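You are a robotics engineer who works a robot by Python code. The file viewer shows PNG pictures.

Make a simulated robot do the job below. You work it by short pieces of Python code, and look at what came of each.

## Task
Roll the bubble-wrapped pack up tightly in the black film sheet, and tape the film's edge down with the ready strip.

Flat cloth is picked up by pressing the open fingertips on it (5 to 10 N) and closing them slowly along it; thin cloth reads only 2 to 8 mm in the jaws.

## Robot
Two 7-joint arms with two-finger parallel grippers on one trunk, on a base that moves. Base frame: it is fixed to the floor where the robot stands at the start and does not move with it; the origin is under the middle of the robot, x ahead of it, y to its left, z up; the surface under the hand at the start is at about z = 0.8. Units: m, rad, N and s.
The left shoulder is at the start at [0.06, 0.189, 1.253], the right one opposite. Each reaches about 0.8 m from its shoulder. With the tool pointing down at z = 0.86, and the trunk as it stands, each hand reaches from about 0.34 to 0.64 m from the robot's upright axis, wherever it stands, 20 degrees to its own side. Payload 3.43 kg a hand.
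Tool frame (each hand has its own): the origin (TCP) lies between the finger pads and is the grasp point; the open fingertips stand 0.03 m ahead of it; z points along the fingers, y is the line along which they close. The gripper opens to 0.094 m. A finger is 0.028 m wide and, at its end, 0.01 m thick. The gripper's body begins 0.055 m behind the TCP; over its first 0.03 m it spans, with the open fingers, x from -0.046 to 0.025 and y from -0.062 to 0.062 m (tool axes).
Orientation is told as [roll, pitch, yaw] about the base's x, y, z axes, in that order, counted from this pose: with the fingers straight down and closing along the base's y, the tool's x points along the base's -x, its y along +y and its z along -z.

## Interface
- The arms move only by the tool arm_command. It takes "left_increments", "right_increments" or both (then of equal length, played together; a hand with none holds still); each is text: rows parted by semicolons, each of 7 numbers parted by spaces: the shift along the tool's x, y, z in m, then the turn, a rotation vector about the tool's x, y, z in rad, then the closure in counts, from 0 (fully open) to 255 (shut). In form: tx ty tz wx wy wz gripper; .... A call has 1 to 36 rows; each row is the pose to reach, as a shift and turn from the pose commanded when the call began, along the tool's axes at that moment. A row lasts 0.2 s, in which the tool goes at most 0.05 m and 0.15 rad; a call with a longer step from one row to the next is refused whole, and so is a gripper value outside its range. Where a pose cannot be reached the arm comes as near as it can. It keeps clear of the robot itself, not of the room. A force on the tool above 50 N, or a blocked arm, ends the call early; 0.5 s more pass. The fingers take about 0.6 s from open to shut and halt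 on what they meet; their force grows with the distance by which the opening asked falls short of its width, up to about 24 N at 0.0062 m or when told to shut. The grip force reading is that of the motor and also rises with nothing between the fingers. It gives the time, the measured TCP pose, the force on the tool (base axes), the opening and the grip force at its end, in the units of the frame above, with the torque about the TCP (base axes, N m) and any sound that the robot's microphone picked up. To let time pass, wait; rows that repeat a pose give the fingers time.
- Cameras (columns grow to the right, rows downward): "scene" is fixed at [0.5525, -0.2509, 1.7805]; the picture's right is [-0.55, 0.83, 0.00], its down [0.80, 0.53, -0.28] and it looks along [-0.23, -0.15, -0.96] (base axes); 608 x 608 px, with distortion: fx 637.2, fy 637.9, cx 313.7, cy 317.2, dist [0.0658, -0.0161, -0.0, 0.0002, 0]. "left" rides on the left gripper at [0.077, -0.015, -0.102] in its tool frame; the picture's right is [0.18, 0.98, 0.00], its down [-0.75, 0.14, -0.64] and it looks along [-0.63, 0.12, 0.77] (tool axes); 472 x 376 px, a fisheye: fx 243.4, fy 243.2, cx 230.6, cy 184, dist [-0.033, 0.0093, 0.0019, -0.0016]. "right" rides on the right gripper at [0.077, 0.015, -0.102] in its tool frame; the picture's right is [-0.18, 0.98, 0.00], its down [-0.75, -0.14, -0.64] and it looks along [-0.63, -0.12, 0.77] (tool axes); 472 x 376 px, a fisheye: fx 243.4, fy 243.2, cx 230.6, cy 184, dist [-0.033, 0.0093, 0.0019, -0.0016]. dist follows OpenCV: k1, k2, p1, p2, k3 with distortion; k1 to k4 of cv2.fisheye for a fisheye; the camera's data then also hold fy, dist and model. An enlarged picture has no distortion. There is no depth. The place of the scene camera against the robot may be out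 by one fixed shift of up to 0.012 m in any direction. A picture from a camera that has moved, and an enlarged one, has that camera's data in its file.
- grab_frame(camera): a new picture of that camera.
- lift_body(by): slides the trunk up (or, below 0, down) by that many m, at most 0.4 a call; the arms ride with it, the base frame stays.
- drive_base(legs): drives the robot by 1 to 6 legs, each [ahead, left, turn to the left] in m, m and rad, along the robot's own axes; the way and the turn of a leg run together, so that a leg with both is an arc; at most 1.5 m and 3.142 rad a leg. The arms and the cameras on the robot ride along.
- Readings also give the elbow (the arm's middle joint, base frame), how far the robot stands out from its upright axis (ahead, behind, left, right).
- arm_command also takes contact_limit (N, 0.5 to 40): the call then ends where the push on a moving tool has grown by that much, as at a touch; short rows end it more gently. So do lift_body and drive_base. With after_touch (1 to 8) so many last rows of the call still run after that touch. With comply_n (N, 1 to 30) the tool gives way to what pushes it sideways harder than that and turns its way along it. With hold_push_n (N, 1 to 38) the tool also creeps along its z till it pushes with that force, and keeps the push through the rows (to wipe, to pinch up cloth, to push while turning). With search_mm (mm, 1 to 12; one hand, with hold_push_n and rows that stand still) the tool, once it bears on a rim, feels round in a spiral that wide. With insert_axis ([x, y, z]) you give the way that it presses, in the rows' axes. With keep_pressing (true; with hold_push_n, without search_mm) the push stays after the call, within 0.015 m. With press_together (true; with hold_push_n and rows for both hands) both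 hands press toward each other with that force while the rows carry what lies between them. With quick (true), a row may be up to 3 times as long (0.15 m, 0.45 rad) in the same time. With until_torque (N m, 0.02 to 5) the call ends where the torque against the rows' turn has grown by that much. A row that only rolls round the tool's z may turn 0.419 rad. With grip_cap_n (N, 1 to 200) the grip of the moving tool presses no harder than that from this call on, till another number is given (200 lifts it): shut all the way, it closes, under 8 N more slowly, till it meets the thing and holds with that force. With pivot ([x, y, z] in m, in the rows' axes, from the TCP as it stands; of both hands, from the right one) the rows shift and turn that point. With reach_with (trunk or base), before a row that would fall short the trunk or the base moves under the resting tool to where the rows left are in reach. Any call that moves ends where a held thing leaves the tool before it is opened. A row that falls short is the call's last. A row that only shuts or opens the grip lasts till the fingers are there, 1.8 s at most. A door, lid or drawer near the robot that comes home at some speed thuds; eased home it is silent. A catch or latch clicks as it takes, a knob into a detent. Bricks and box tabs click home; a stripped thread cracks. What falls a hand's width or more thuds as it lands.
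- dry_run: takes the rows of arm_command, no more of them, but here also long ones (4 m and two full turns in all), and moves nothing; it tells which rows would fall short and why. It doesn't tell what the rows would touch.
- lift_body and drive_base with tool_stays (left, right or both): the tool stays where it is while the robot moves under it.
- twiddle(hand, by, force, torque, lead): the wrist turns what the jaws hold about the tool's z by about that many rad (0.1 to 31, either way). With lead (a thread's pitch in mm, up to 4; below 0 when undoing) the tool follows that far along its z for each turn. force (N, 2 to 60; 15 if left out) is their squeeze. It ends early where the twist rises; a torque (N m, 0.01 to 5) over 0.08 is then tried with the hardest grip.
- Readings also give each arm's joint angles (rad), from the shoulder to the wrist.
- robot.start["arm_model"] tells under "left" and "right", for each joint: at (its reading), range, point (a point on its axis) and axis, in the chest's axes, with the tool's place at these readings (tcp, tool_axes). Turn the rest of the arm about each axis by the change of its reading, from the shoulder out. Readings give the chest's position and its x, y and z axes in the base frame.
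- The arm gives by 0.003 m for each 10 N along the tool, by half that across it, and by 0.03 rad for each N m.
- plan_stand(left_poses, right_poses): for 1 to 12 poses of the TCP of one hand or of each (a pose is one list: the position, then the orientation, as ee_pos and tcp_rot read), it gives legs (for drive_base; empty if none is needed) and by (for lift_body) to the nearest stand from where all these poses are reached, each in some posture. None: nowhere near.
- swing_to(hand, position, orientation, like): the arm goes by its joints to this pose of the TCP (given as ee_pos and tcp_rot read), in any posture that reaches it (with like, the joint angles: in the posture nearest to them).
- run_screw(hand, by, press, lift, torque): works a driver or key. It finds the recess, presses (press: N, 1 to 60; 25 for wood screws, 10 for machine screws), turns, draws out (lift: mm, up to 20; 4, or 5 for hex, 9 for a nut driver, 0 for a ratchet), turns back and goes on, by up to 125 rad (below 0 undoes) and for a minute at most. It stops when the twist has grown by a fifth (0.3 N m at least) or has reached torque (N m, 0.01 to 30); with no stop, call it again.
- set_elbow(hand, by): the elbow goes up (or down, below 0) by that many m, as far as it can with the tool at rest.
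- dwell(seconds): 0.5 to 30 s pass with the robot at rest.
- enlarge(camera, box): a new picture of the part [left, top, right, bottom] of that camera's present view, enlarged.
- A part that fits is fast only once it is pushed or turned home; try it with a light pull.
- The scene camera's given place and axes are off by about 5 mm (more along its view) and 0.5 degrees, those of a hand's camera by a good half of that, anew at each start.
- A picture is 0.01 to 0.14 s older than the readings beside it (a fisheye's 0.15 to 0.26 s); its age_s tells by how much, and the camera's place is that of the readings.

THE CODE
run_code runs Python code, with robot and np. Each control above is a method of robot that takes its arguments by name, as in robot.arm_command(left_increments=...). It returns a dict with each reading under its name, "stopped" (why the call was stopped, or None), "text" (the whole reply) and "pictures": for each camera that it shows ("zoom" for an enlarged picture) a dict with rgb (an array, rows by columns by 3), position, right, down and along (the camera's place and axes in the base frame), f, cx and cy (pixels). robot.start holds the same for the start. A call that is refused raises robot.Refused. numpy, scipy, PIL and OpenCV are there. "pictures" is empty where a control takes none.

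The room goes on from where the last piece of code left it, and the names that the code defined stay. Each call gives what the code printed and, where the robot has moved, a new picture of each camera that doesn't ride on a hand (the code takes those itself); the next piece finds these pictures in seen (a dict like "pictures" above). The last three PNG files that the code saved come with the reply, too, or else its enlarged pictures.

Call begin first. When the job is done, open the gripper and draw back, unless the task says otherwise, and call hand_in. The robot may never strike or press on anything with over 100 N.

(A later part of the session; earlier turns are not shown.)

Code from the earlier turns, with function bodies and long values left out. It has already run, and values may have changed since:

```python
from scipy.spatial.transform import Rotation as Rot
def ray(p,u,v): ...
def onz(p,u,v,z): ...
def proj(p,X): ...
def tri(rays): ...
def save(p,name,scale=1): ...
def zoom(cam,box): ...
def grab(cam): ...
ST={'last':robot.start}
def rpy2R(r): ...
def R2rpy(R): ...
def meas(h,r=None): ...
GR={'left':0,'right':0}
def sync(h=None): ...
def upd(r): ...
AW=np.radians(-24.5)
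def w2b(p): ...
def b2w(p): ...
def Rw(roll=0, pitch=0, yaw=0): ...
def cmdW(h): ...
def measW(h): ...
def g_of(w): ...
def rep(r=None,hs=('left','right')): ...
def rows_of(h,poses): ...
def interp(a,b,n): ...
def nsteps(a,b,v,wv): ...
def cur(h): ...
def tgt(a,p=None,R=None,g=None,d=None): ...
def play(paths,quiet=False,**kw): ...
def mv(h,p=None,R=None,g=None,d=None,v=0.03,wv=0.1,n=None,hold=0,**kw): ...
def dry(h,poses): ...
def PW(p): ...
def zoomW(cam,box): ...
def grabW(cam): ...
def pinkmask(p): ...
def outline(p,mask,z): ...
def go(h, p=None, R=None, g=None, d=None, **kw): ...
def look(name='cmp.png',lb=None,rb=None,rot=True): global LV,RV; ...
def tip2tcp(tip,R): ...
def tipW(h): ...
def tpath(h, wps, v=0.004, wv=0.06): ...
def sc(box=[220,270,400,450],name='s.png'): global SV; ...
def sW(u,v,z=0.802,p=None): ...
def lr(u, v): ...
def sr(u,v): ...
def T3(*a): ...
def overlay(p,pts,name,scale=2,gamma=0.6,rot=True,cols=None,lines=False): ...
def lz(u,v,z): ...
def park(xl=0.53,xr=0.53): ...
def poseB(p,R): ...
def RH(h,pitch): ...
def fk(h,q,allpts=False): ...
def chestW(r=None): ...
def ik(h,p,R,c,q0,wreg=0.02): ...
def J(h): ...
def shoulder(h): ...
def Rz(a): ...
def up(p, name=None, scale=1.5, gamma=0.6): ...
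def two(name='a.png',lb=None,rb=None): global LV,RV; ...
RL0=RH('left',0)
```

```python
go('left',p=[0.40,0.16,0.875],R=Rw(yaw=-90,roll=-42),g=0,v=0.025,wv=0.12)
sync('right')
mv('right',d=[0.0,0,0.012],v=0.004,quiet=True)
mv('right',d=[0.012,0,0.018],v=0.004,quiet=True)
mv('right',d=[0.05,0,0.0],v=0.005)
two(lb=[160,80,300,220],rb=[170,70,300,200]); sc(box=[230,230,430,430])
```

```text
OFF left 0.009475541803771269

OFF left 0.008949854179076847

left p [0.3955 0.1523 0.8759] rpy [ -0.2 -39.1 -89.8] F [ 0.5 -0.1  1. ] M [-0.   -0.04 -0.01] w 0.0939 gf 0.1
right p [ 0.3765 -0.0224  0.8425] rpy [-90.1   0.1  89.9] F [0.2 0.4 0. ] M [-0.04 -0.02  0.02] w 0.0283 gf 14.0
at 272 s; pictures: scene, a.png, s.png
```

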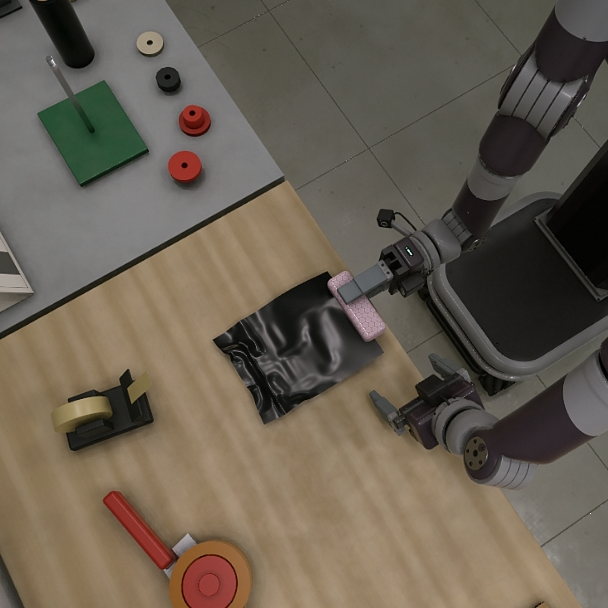

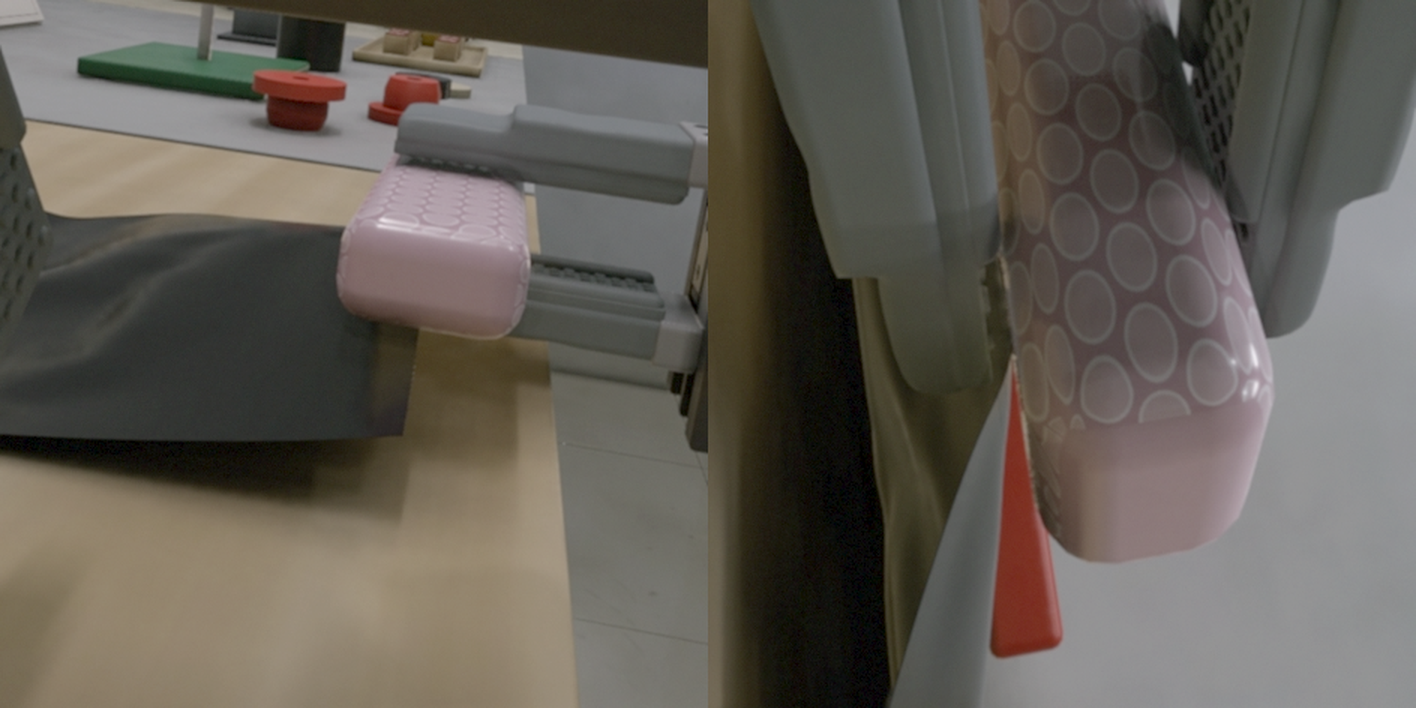

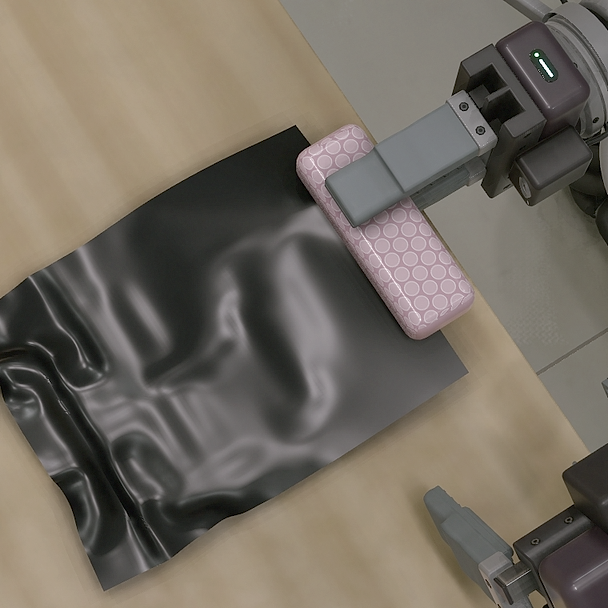

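```python
print('nearL'); T3(lr(402,435),sr(468,374))
print('nearR',sW(297,126,0.815),sW(297,126,0.81))
print('pack',outline(SV,pinkmask(SV),0.8425))
print('farL',sW(104,591,0.806), 'tip',tipW('right'))
Lz=zoomW('left',[180,135,240,195]); overlay(Lz,[],'l.png')
Rz_=zoomW('right',[215,105,275,165]); overlay(Rz_,[],'r.png')
```

```text
nearL
[0.3892 0.0795 0.8163] [0.0002 0.0002]
nearR [ 0.3908 -0.0805  0.815 ] [ 0.3897 -0.082   0.81  ]
pack ((384.2381896972656, 1.2492256164550781), (39.77208709716797, 114.00524139404297), 0.3678690195083618)
farL [0.6027 0.0739 0.806 ] tip [ 0.4065 -0.0225  0.8426]
at 272 s; pictures: l.png, r.png
```

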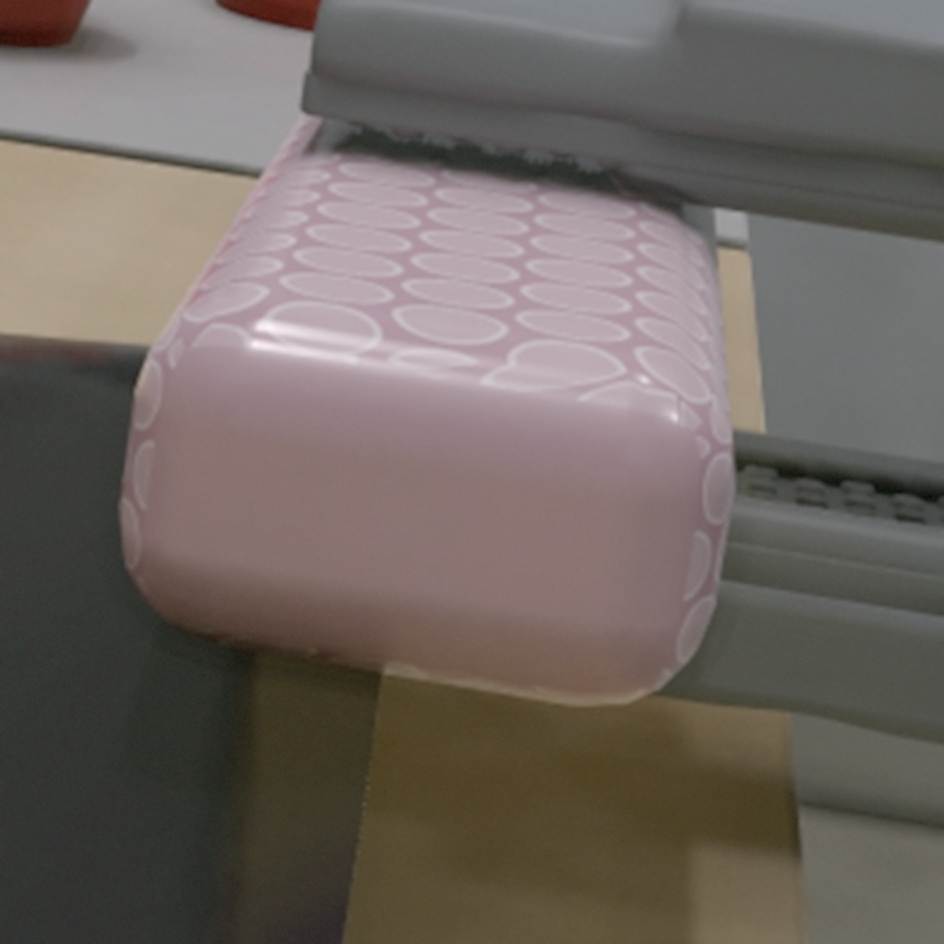

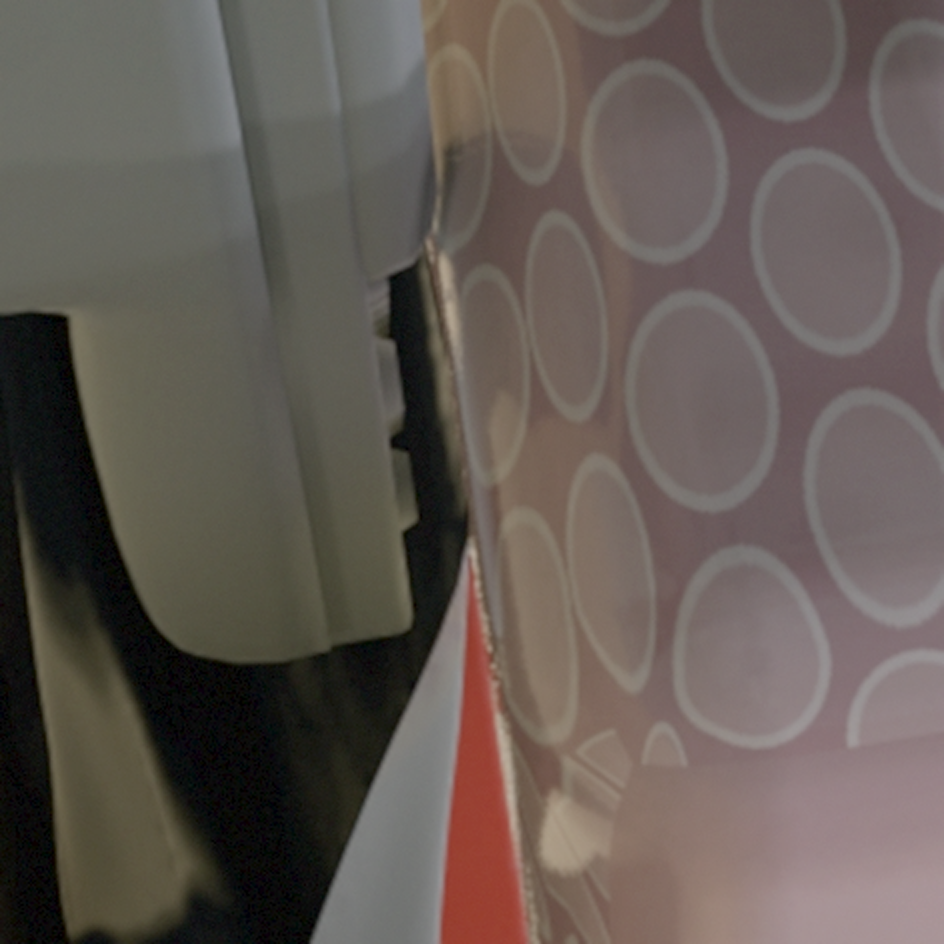

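```python
SIDE={'right':-1,'left':1}
def baseW():
    r=ST['last']; x,y,hd=r['robot x, y, heading']; return b2w([x,y,0])[:2],hd-AW
def base_to(x,y,stays='both'):
    (bx,by),hd=baseW(); d=Rot.from_euler('z',-hd).as_matrix()@np.array([x-bx,y-by,0])
    r=upd(robot.drive_base(legs=[[float(d[0]),float(d[1]),0]],tool_stays=stays))
    t=r['text']
    if r.get('stopped') or 'out of reach' in t or 'short' in t: print('DRIVE:',r.get('stopped'),[l for l in t.split('\n') if 'reach' in l or 'short' in l])
    upd(robot.dwell(seconds=0.5)); sync(); print('base',baseW(),'chest z',ST['last']['chest position'][2])
def hpose(h,C,pitch,depth,side=0.0195,yaw=0):
    R=Rz(yaw)@RH(h,pitch)
    return np.array(C,float)+(depth-0.03)*R[:,2]+SIDE[h]*side*(Rz(yaw)@np.array([0,1.,0])),R
def low(pitch,a,b,depth,half):
    # how far the pack and the lower finger reach below the pack's middle
    cz,sz=np.cos(np.radians(pitch)),np.sin(np.radians(-pitch))
    pk=(a-0.005)*cz+(b-0.005)*sz+0.005
    fg=max((depth-0.003)*cz+(half+0.005)*sz+0.003,(depth-0.022)*cz+(half+0.013)*sz,(depth-0.07)*cz+(half+0.016)*sz)
    return pk,fg
mv('left',p=[0.38,0.19,0.88],R=Rw(yaw=-90,roll=-35),v=0.02)
mv('right',d=[0,0,-0.008],v=0.004)
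base_to(-0.14,-0.0225+0.189); rep(); print(shoulder('right'),J('right'),J('left'))
def stroke_path(h,C0,x1,a,b,depth,half,side,p0=-90,p1=0,step=3,clear=0.003):
    out=[]
    for pit in np.arange(p0+step,p1+0.1,step):
        pk,fg=low(pit,a,b,depth,half); s=(pit+90)/90
        C=[C0[0]+(x1-C0[0])*s,C0[1],0.8+max(pk+clear,fg+0.0025)]
        out.append((*hpose(h,C,pit,depth,side),255))
    return out
p,R=measW('right'); C0=p+0.03*R[:,2]-0.0178*R[:,2]+[0,0.0197,0]; print(C0)
SP=stroke_path('right',C0,0.415,0.02,0.012,0.0178,0.0143,0.0197)
print([round(s[0][2]+0.0122*s[1][2,2],4) for s in SP][::3])
print(dry('right',SP))
```

```text
left p [0.3781 0.1895 0.8798] rpy [ -0.1 -35.2 -90.2] F [-0.4 -0.2  0.5] M [-0.03 -0.03  0.01] w 0.0939 gf 0.1
right p [ 0.3772 -0.0218  0.8353] rpy [-90.1   0.1  89.9] F [ 0.1  0.5 -0.8] M [ 0.   -0.01 -0.02] w 0.0283 gf 14.0
base (array([-0.1379,  0.1643]), np.float64(-0.0053943332613892725)) chest z 1.2282
left p [0.3783 0.1885 0.8782] rpy [ -0.1 -35.1 -90.2] F [0.3 0.  0.3] M [ 0.   -0.01  0.02] w 0.0939 gf 0.0
right p [ 0.3768 -0.0229  0.8352] rpy [-90.1   0.1  89.9] F [ 0.1 -1.2 -0.4] M [-0.03 -0.03 -0.01] w 0.0283 gf 13.2
[-0.08   -0.0226  1.1286] [-0.014  1.412  1.066  0.7    0.007 -1.614 -1.573] [-0.093  1.278  0.04   1.396  1.105  0.695 -2.443]
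[ 0.389  -0.0032  0.8352]
[np.float64(0.83), np.float64(0.8283), np.float64(0.8288), np.float64(0.8296), np.float64(0.8298), np.float64(0.8294), np.float64(0.8284), np.float64(0.8269), np.float64(0.8248), np.float64(0.8236)]
every row is in reach
at 278 s; pictures: scene
```

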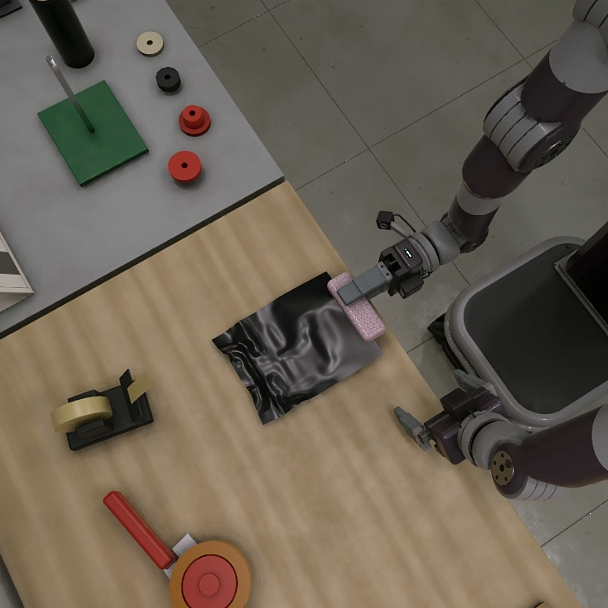

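```python
go('left',p=[0.41,0.16,0.865],R=Rw(yaw=-90,roll=-42),v=0.02)
play({'right':SP[:15]}); print(J('right'))
two(lb=[150,70,310,220],rb=[130,30,350,230])
```

```text
left p [0.4103 0.1607 0.8657] rpy [ -0.  -42.1 -90.1] F [0.  0.7 1. ] M [ 0.   -0.01 -0.03] w 0.0939 gf 0.2
right p [ 0.3932 -0.0238  0.839 ] rpy [-45.3   0.1  90.2] F [ 4.2 -1.2  3.2] M [ 0.02 -0.14 -0.05] w 0.0282 gf 13.7
[-0.014  0.883  0.988  1.161  0.005 -0.684 -1.574]
at 284 s; pictures: scene, a.png
```

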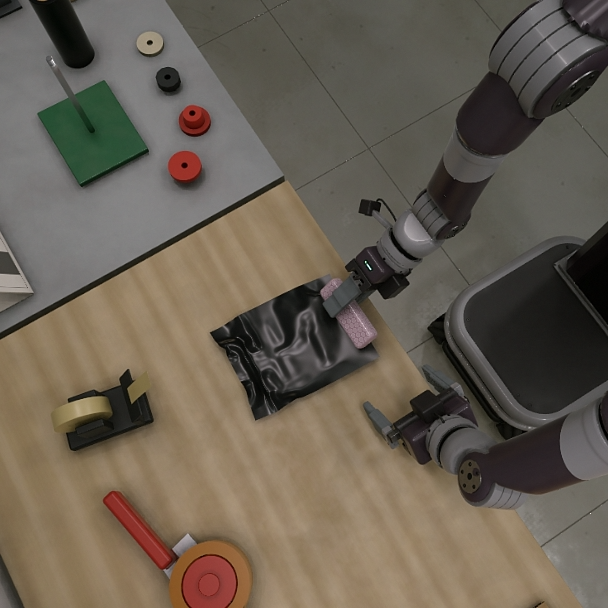

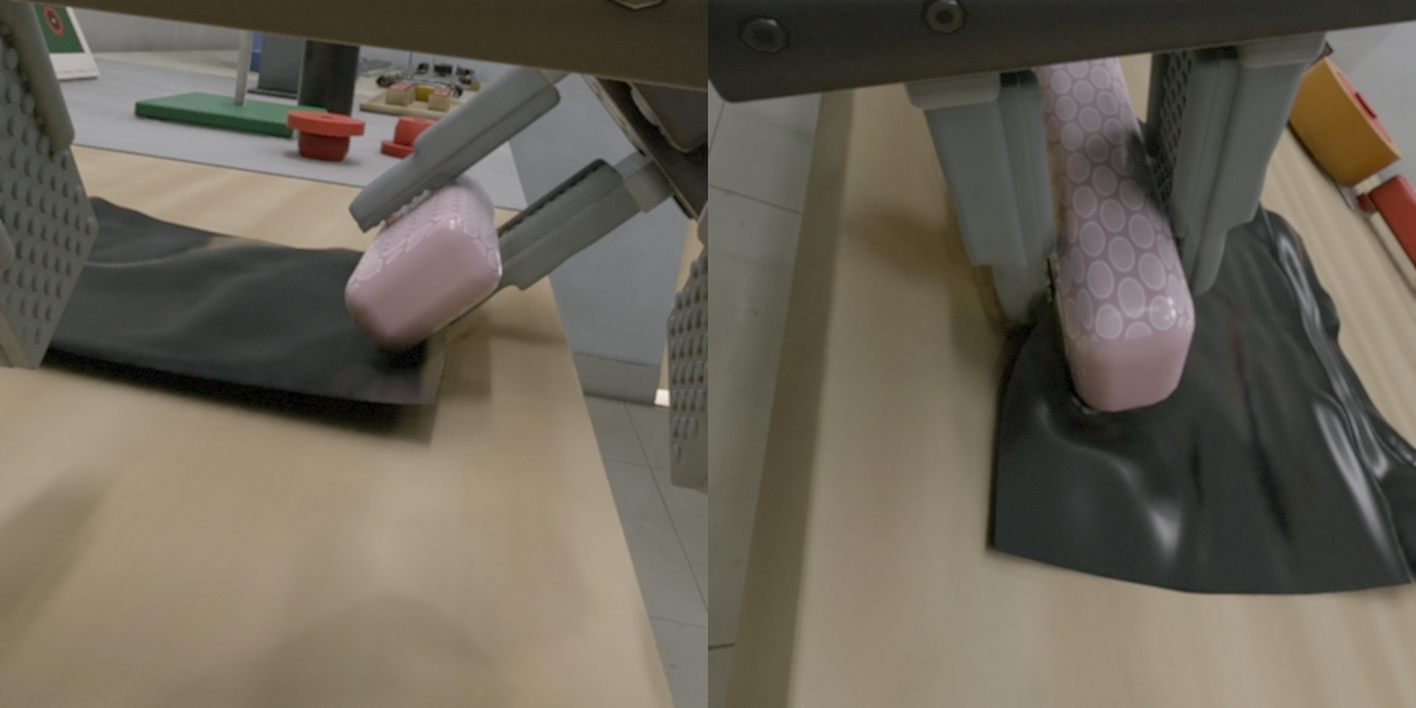

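```python
def low(pitch,a,b,depth,half):
    cz,sz=np.cos(np.radians(pitch)),np.sin(np.radians(-pitch))
    pk=(a-0.005)*cz+(b-0.005)*sz+0.005
    fg=max((depth-0.002)*cz+(half+0.0075)*sz+0.002,(depth-0.022)*cz+(half+0.014)*sz,(depth-0.07)*cz+(half+0.017)*sz)
    return pk,fg
SP=stroke_path('right',C0,0.415,0.02,0.012,0.0178,0.0143,0.0197,clear=0.0035)
play({'right':SP[14:23]}); print(J('right'))
two('a.png',lb=[150,70,310,220],rb=[130,30,350,230])
play({'right':SP[23:]}); print(J('right'))
mv('right',d=[0,0,-0.008],v=0.0015,contact_limit=3)
two('b.png',lb=[150,70,310,220],rb=[130,30,350,230]); sc(box=[200,230,420,450])
```

```text
right p [ 0.4035 -0.025   0.8381] rpy [-21.1   0.   90.2] F [-0.2  0.   0.8] M [-0.04  0.01  0.02] w 0.0283 gf 14.3
[-0.01   0.929  0.749  1.103 -0.016 -0.01  -1.555]
right p [ 0.4149 -0.0235  0.8353] rpy [-0.3  0.  90. ] F [-0.4 -1.2  0.1] M [0.01 0.   0.03] w 0.0283 gf 13.4
[-0.01   1.199  0.45   0.852 -0.002  0.632 -1.569]

right p [ 0.4156 -0.0256  0.8349] rpy [-0.3  0.  90. ] F [-0.2  0.5  0.3] M [-0.01 -0.    0.03] w 0.0283 gf 13.3
STOPPED stopped in row 3 (right hand): the force on the tool changed by as much as was asked; the commanded pose now lies on the row's line, as far along as the tool got
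at 289 s; pictures: scene, a.png, b.png, s.png
```

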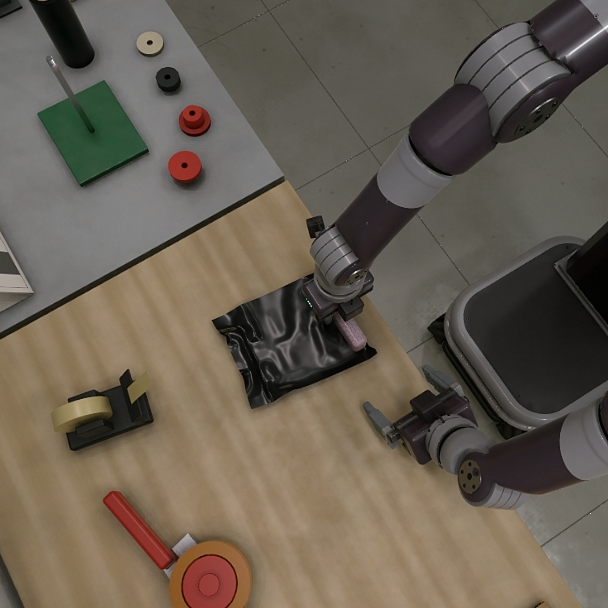

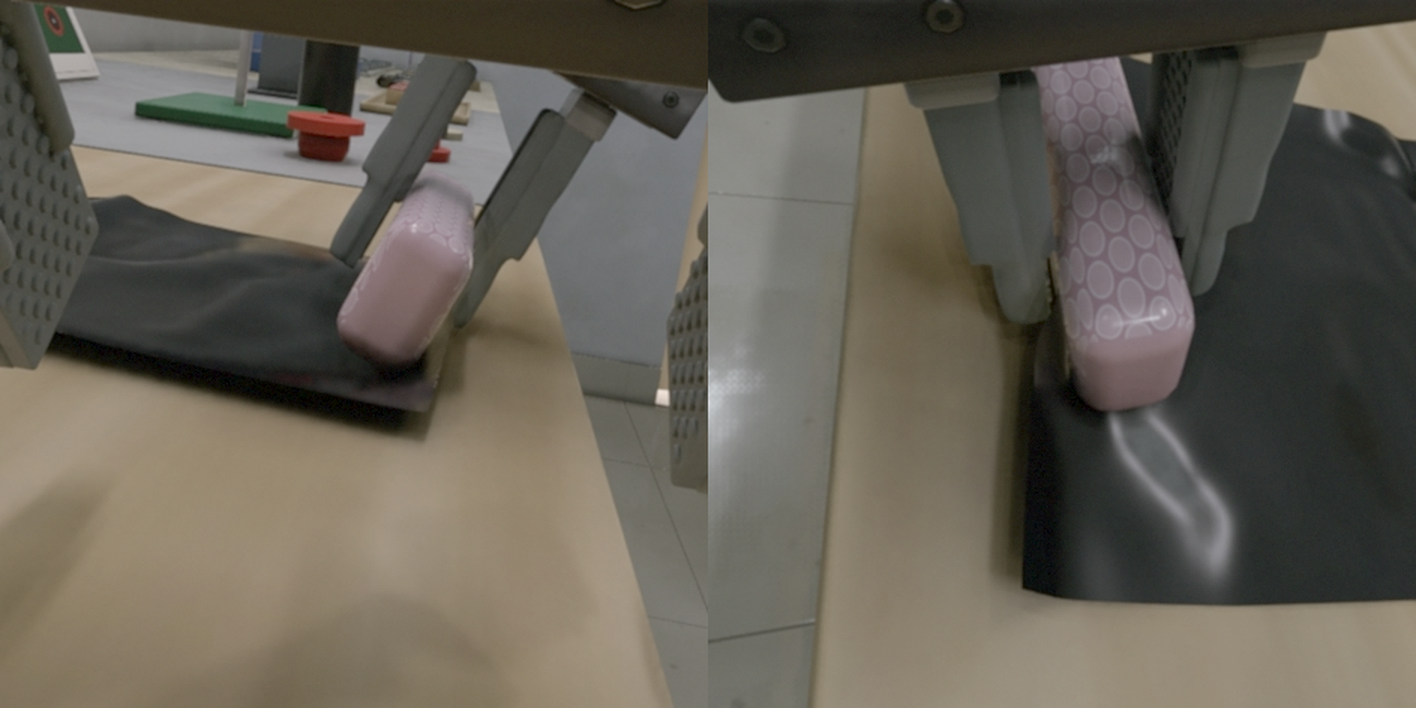

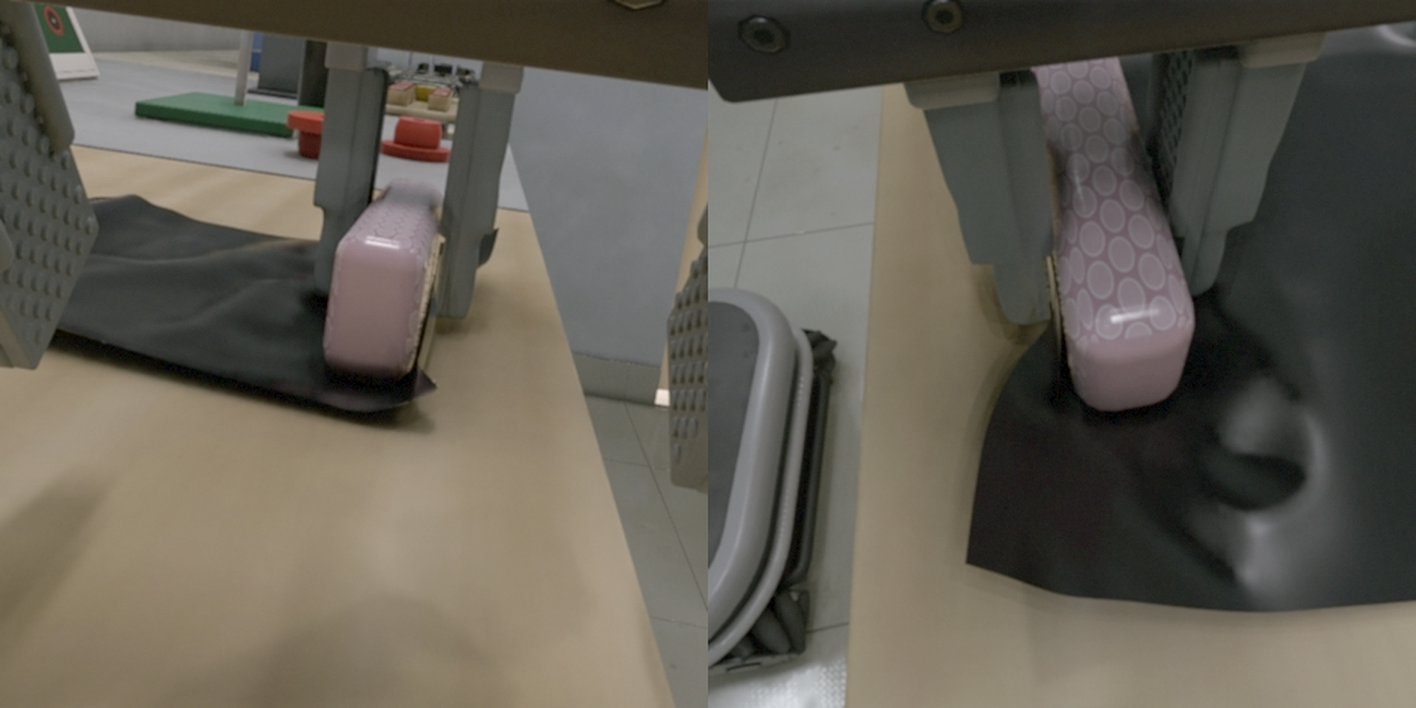

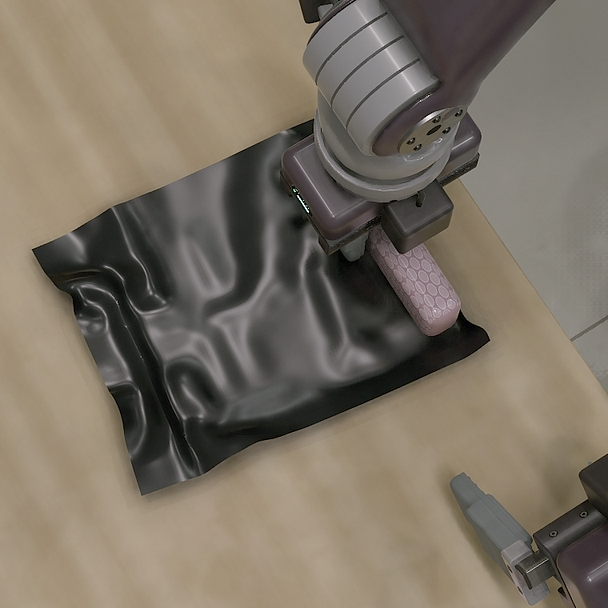

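```python
sync('right')
back=[(p+[0,0,0.001],R,g) for p,R,g in SP[::-1]]+[(*hpose('right',[0.389,-0.0032,0.8335],-90,0.0178,0.0197),255)]
print(dry('right',back))
play({'right':back}); print(J('right'))
two('a.png',lb=[150,70,310,220],rb=[130,30,350,230]); sc(box=[200,230,420,450])
```

```text
every row is in reach
right p [ 0.3771 -0.0199  0.8334] rpy [-89.9   0.1  89.9] F [ 0.5 -0.6 -0.6] M [-0.01  0.03 -0.05] w 0.0283 gf 13.6
[-0.028  1.412  1.065  0.705  0.021 -1.611 -1.571]
at 295 s; pictures: scene, a.png, s.png
```

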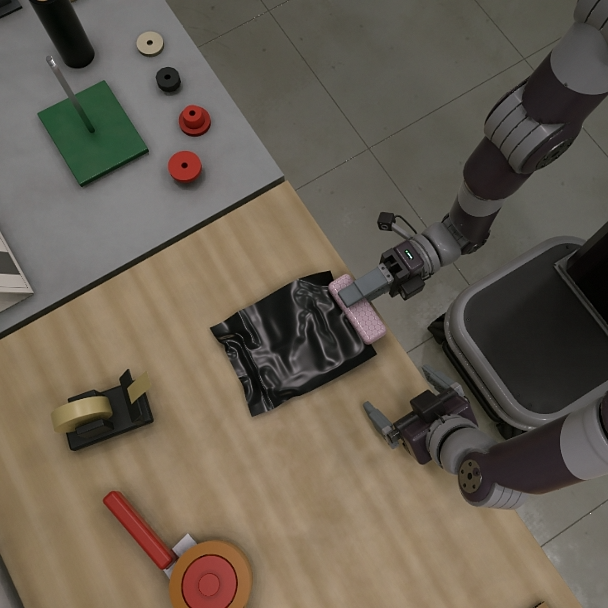

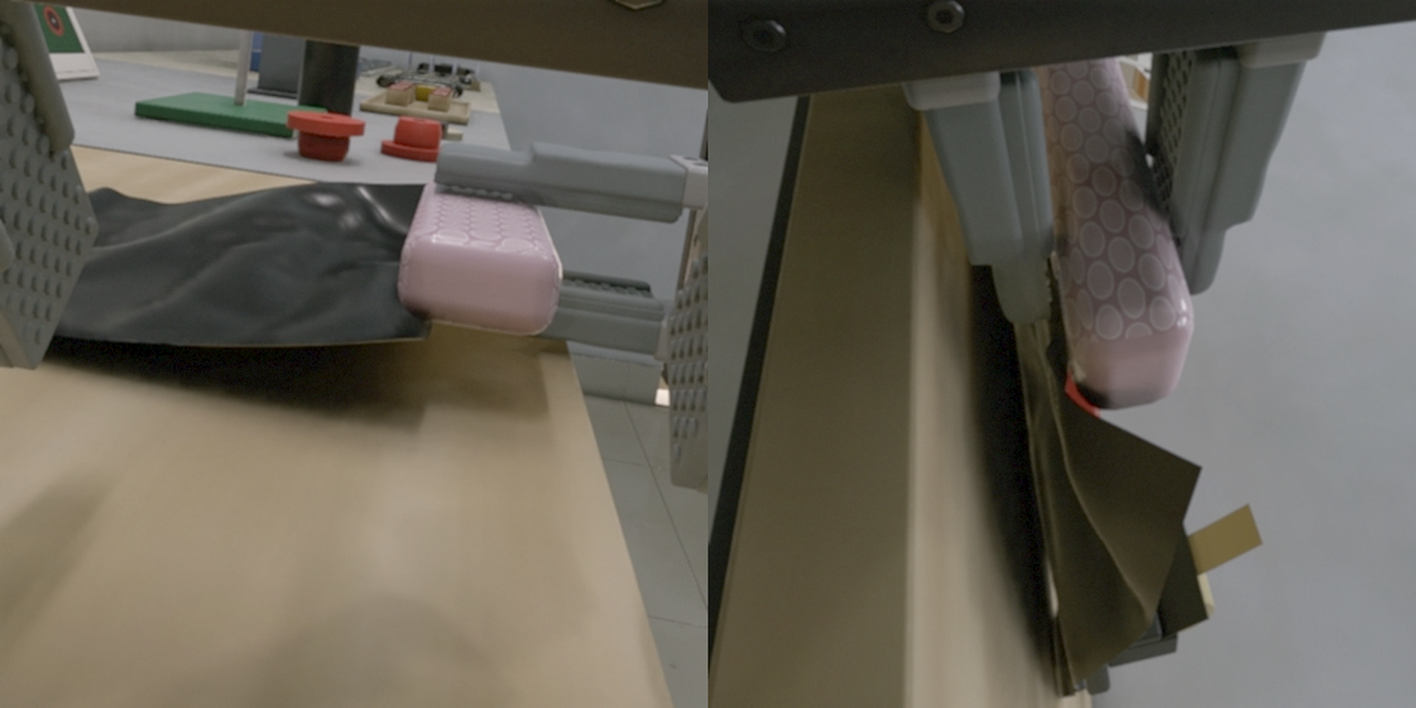

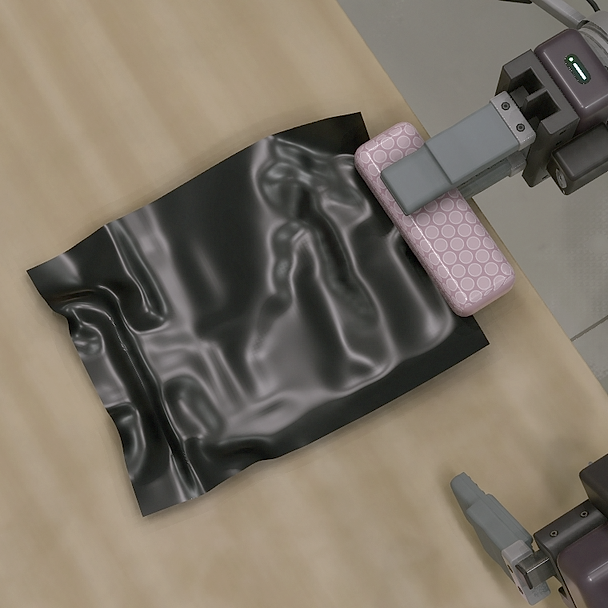

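```python
def packC(h,depth,side):
    p,R=measW(h); return p+(0.03-depth)*R[:,2]-R[:,0]*side
C=packC('right',0.0178,0.0197); print(C)
pL,RL0=hpose('left',C,0,0.007,0.020)
go('left',p=[0.40,0.10,0.91],R=Rw(yaw=-90,roll=-15),g=g_of(0.058),v=0.025,wv=0.12)
print(dry('left',[(pL+[0,0,0.04],RL0,GR['left']),(pL,RL0,GR['left'])]))
go('left',p=pL+[0,0,0.035],R=RL0,v=0.02)
mv('left',p=pL,v=0.005)
two()
```

```text
[ 0.3893 -0.0002  0.8333]
left p [0.4001 0.1001 0.9091] rpy [ -0.2 -15.2 -90.1] F [ 0.3 -0.9  0.1] M [-0.03 -0.   -0.01] w 0.0581 gf 0.1
left hand would fall short: row 1, 2 (row 1: joint 6 at its end (1 is at the shoulder); short by 0.009 m and 0.035 rad; no clear posture reaches the last pose from here; it does with the base 0.1 m ahead and 0.0 to the left; it does with the tool turned by [-0.244, -0.087, 0.0] rad about the base axes; with reach_with the robot looks for a place from which the rows are in reach)
OFF left 0.009277536794221447

OFF left 0.007457926303180972

left p [0.3889 0.0271 0.8931] rpy [  0.1  -1.4 -90.1] F [ 0.2  0.7 -0.1] M [ 0.02 -0.01  0.01] w 0.0581 gf 0.0
OFF left 0.024513522870570667

left p [0.3877 0.0252 0.8802] rpy [  0.1  -1.4 -90.1] F [-0.8 -0.1 -0.2] M [-0.04  0.01  0.01] w 0.0581 gf 0.1
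at 300 s; pictures: scene, a.png
```

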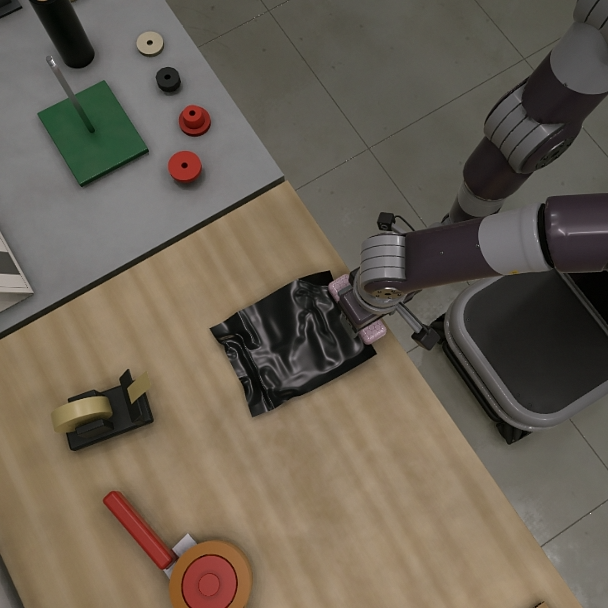

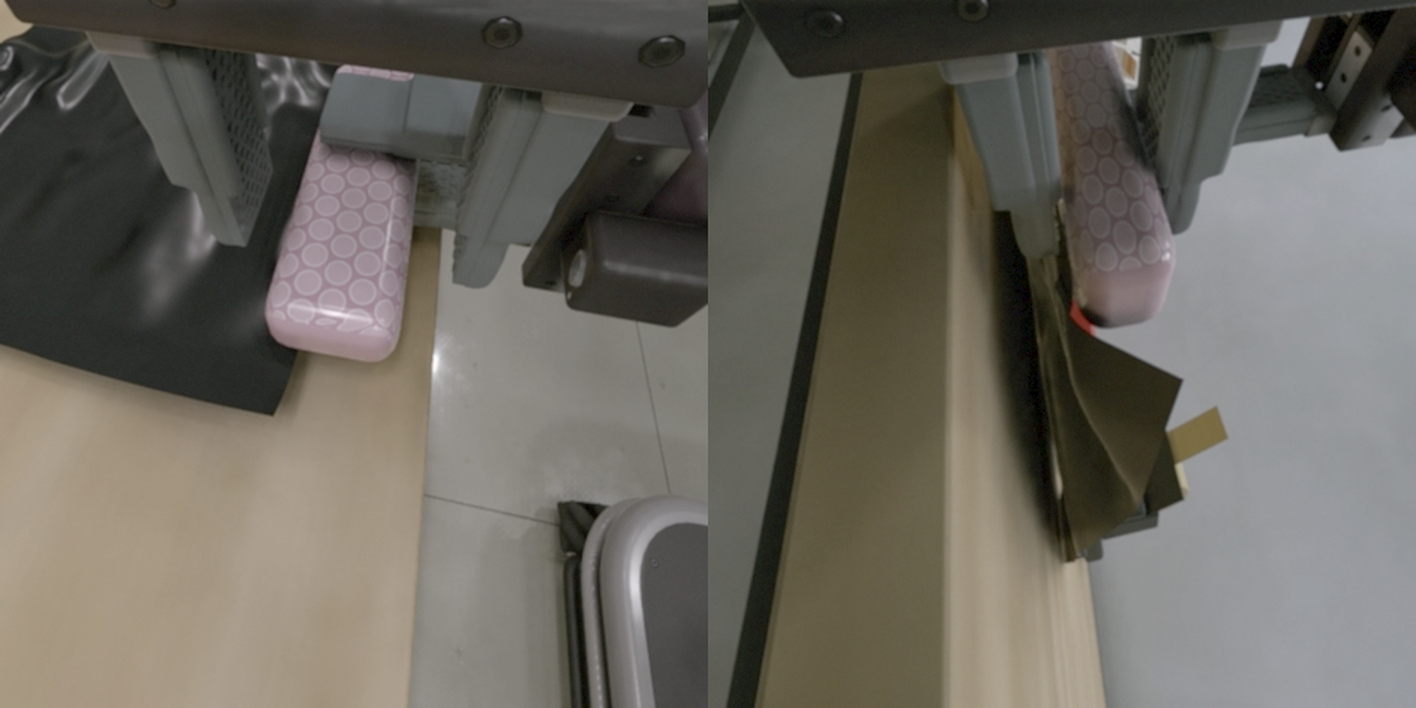

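```python
def ok(h,poses):
    t=dry(h,poses[:36])
    if not t.startswith('every row'): raise RuntimeError(t)
base_to(-0.14,0.0); rep()
C=packC('right',0.0178,0.0197); print(C)
pL,RL0=hpose('left',C,0,0.007,0.020)
ok('left',[(pL+[0,0,0.02],RL0,GR['left']),(pL,RL0,GR['left'])])
go('left',p=pL+[0,0,0.02],R=RL0,v=0.02)
mv('left',p=pL,v=0.005)
mv('left',g=g_of(0.045),n=3,hold=1,quiet=True)
mv('left',g=255,n=1,hold=5,grip_cap_n=14)
rep();two()
```

```text
base (array([-0.1455, -0.0001]), np.float64(-0.006394333261389273)) chest z 1.2281
left p [0.3869 0.0241 0.8804] rpy [  0.3  -1.1 -90.1] F [-0.1  0.2 -0.4] M [-0.02  0.   -0.03] w 0.0581 gf 0.1
right p [ 0.3762 -0.0235  0.8344] rpy [-89.8   0.1  89.8] F [ 0.4 -1.2 -1. ] M [0. 0. 0.] w 0.0283 gf 13.6
[ 0.3884 -0.0038  0.8343]
left p [0.3886 0.0156 0.8776] rpy [ -0.1  -0.1 -90.1] F [ 0.4 -0.1  0.7] M [-0.01 -0.    0.05] w 0.0581 gf 0.1
left p [0.3895 0.0157 0.8574] rpy [ -0.1  -0.1 -90.1] F [-0.3  0.1  0. ] M [-0.01 -0.04  0.01] w 0.0581 gf 0.0
left p [0.3899 0.0156 0.8576] rpy [ -0.1   0.2 -90. ] F [1.9 1.9 0.4] M [-0.05  0.03  0.01] w 0.0399 gf 13.8
left p [0.3899 0.0156 0.8576] rpy [ -0.1   0.2 -90. ] F [1.9 1.9 0.4] M [-0.05  0.03  0.01] w 0.0399 gf 13.8
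right p [ 0.3771 -0.0233  0.8329] rpy [-89.8  -0.1  89.8] F [-1.  -1.7 -0.6] M [ 0.08 -0.05 -0.02] w 0.0283 gf 13.7
at 310 s; pictures: scene, a.png
```

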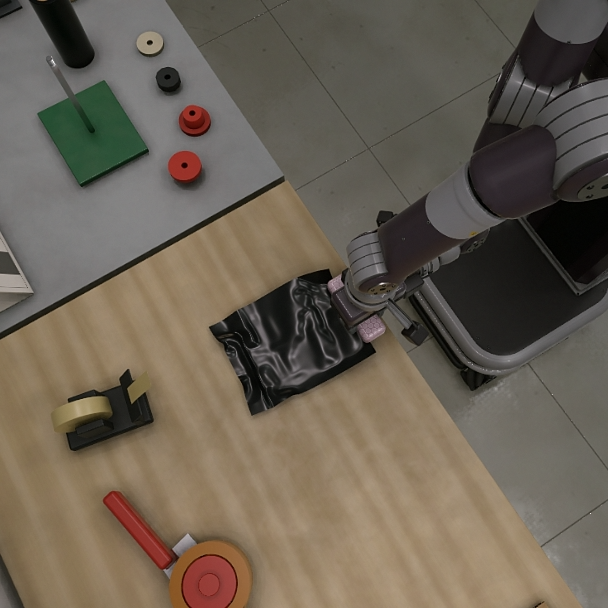

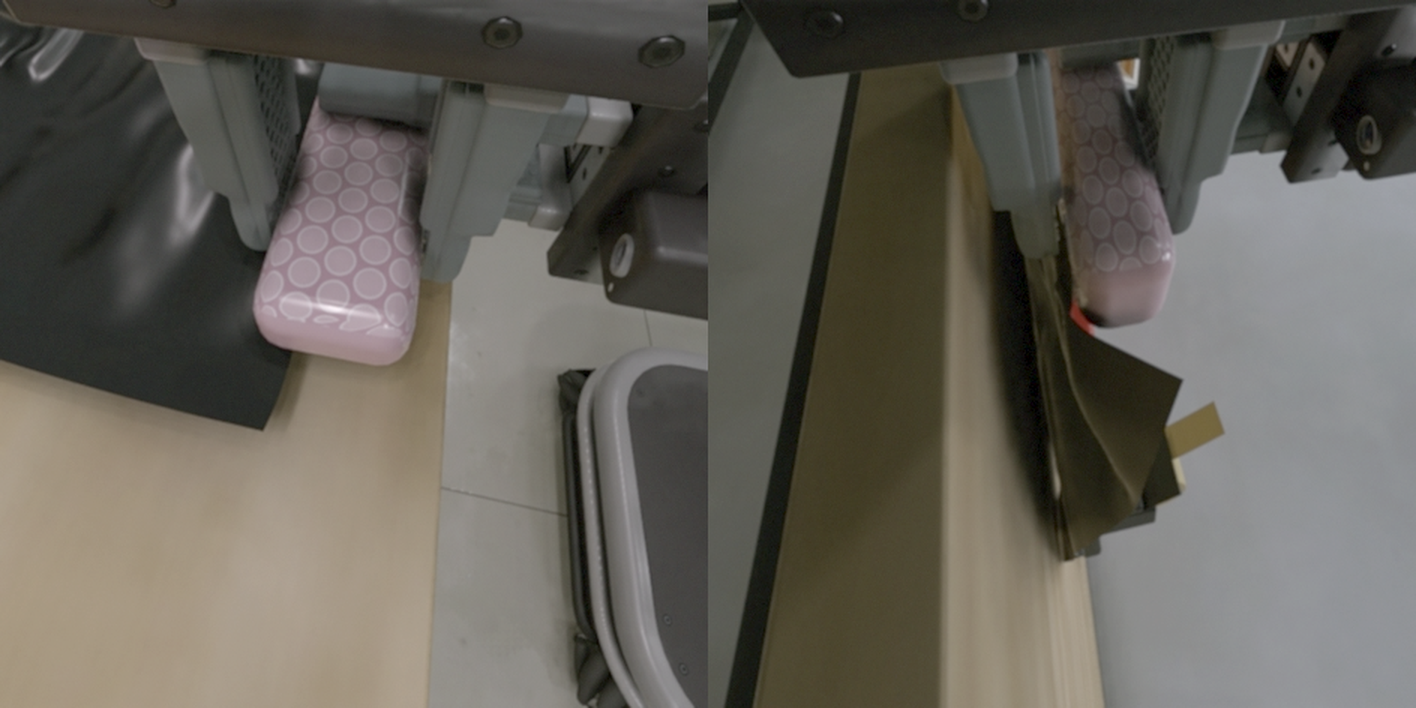

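```python
LD,LS=0.007,0.0195
sync()
mv('right',d=[0,0,0.004],g=g_of(0.040),n=4,hold=2)
mv('left',d=[0,0,0.004],v=0.002,quiet=True)
mv('left',d=[0,0.085,0.0],v=0.006)
two('a.png',rb=[170,60,310,200]); sc(box=[200,230,420,450])
```

```text
right p [ 0.3779 -0.0229  0.8387] rpy [-89.8  -0.1  89.8] F [ 0.3  0.1 -0.4] M [-0.   -0.01 -0.05] w 0.0407 gf 0.0
left p [0.3894 0.0998 0.8597] rpy [ -0.1   0.2 -89.9] F [ 0.4 -0.6 -0.6] M [-0.    0.03  0.  ] w 0.0401 gf 13.8
at 316 s; pictures: scene, a.png, s.png
```

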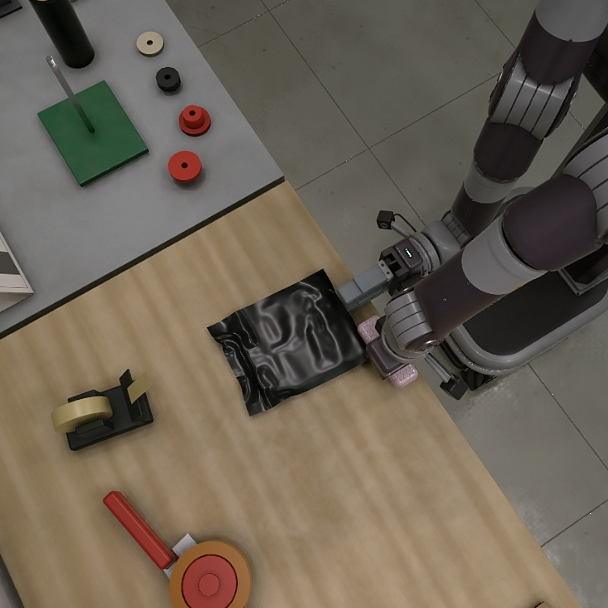

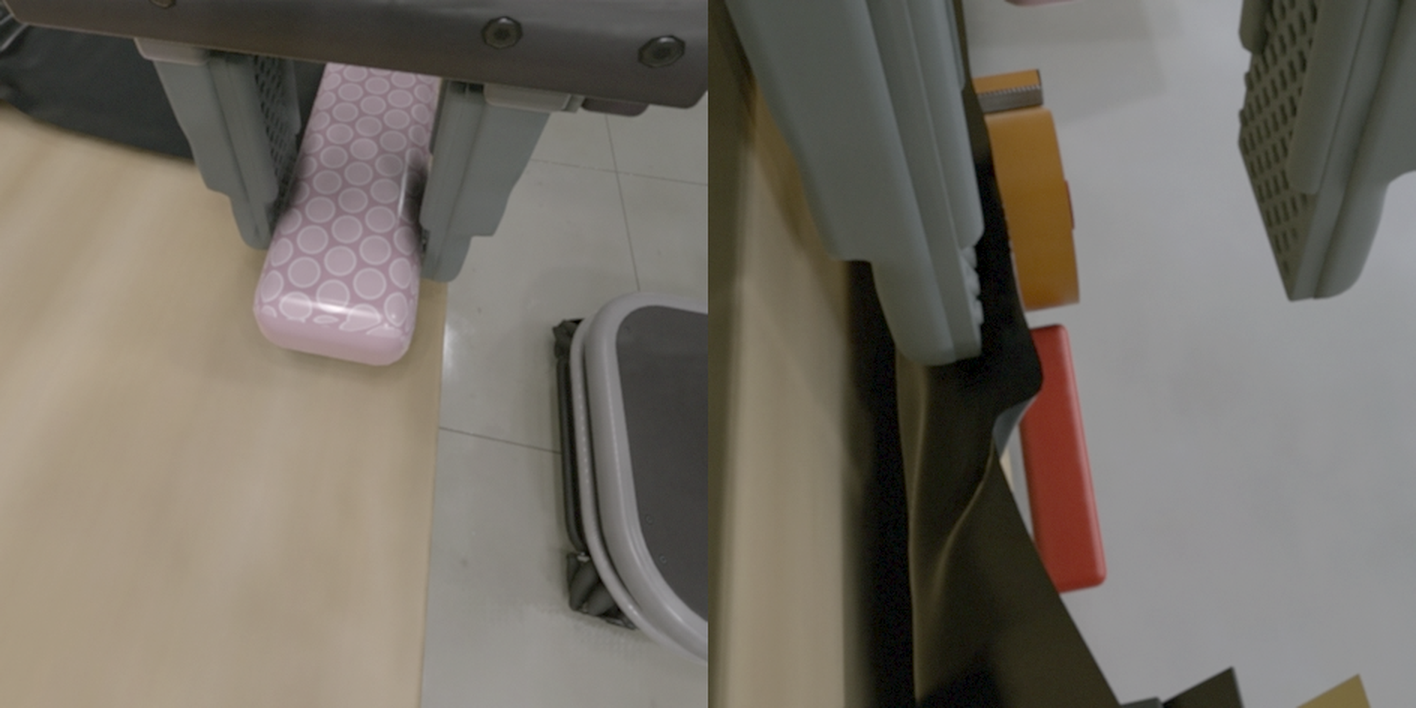

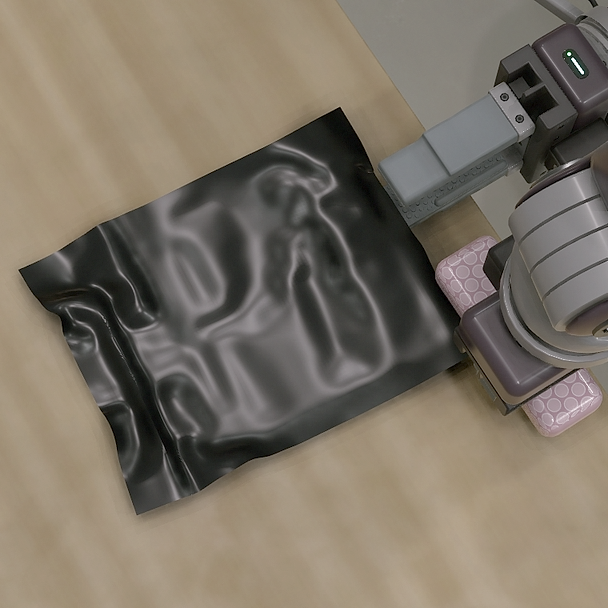

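```python
mv('left',p=[0.42,0.17,0.848],v=0.008,quiet=True)
mv('left',p=[0.44,0.32,0.843],v=0.010,quiet=True)
mv('left',d=[0,0,-0.014],v=0.002,contact_limit=2.5)
PK=measW('left')[0]+[0,-LS,0]
mv('left',g=g_of(0.06),n=3,hold=1,quiet=True)
mv('left',d=[0,0,0.05],v=0.015,quiet=True)
mv('right',d=[-0.02,0,0.0],v=0.01,quiet=True)
go('left',p=[0.43,0.2,0.89],R=Rw(yaw=-90,roll=-20),g=0,v=0.025,wv=0.12)
T=(np.array([0.42,0.15,0.865]),Rw(yaw=-90,roll=-38),0); ok('left',[T])
go('left',p=T[0],R=T[1],v=0.02)
two('a.png',lb=[130,60,330,220],rb=[130,30,350,230]); sc(box=[190,230,410,450])
```

```text
left p [0.4396 0.3184 0.8359] rpy [ -0.1   0.1 -89.9] F [-0.4 -0.2 -0.9] M [ 0.01 -0.03 -0.02] w 0.0401 gf 13.8
STOPPED stopped in row 5 (left hand): the force on the tool changed by as much as was asked; the commanded pose now lies on the row's line, as far along as the tool got
left p [0.4283 0.1996 0.8909] rpy [  0.1 -20.1 -90.3] F [ 0.3 -0.6  0.3] M [-0.    0.01 -0.02] w 0.0937 gf 0.0
left p [0.4197 0.15   0.8652] rpy [ -0.1 -38.2 -89.6] F [ 0.7 -0.7 -0.1] M [-0.01  0.04 -0.01] w 0.0937 gf 0.1
at 330 s; pictures: scene, a.png, s.png
```

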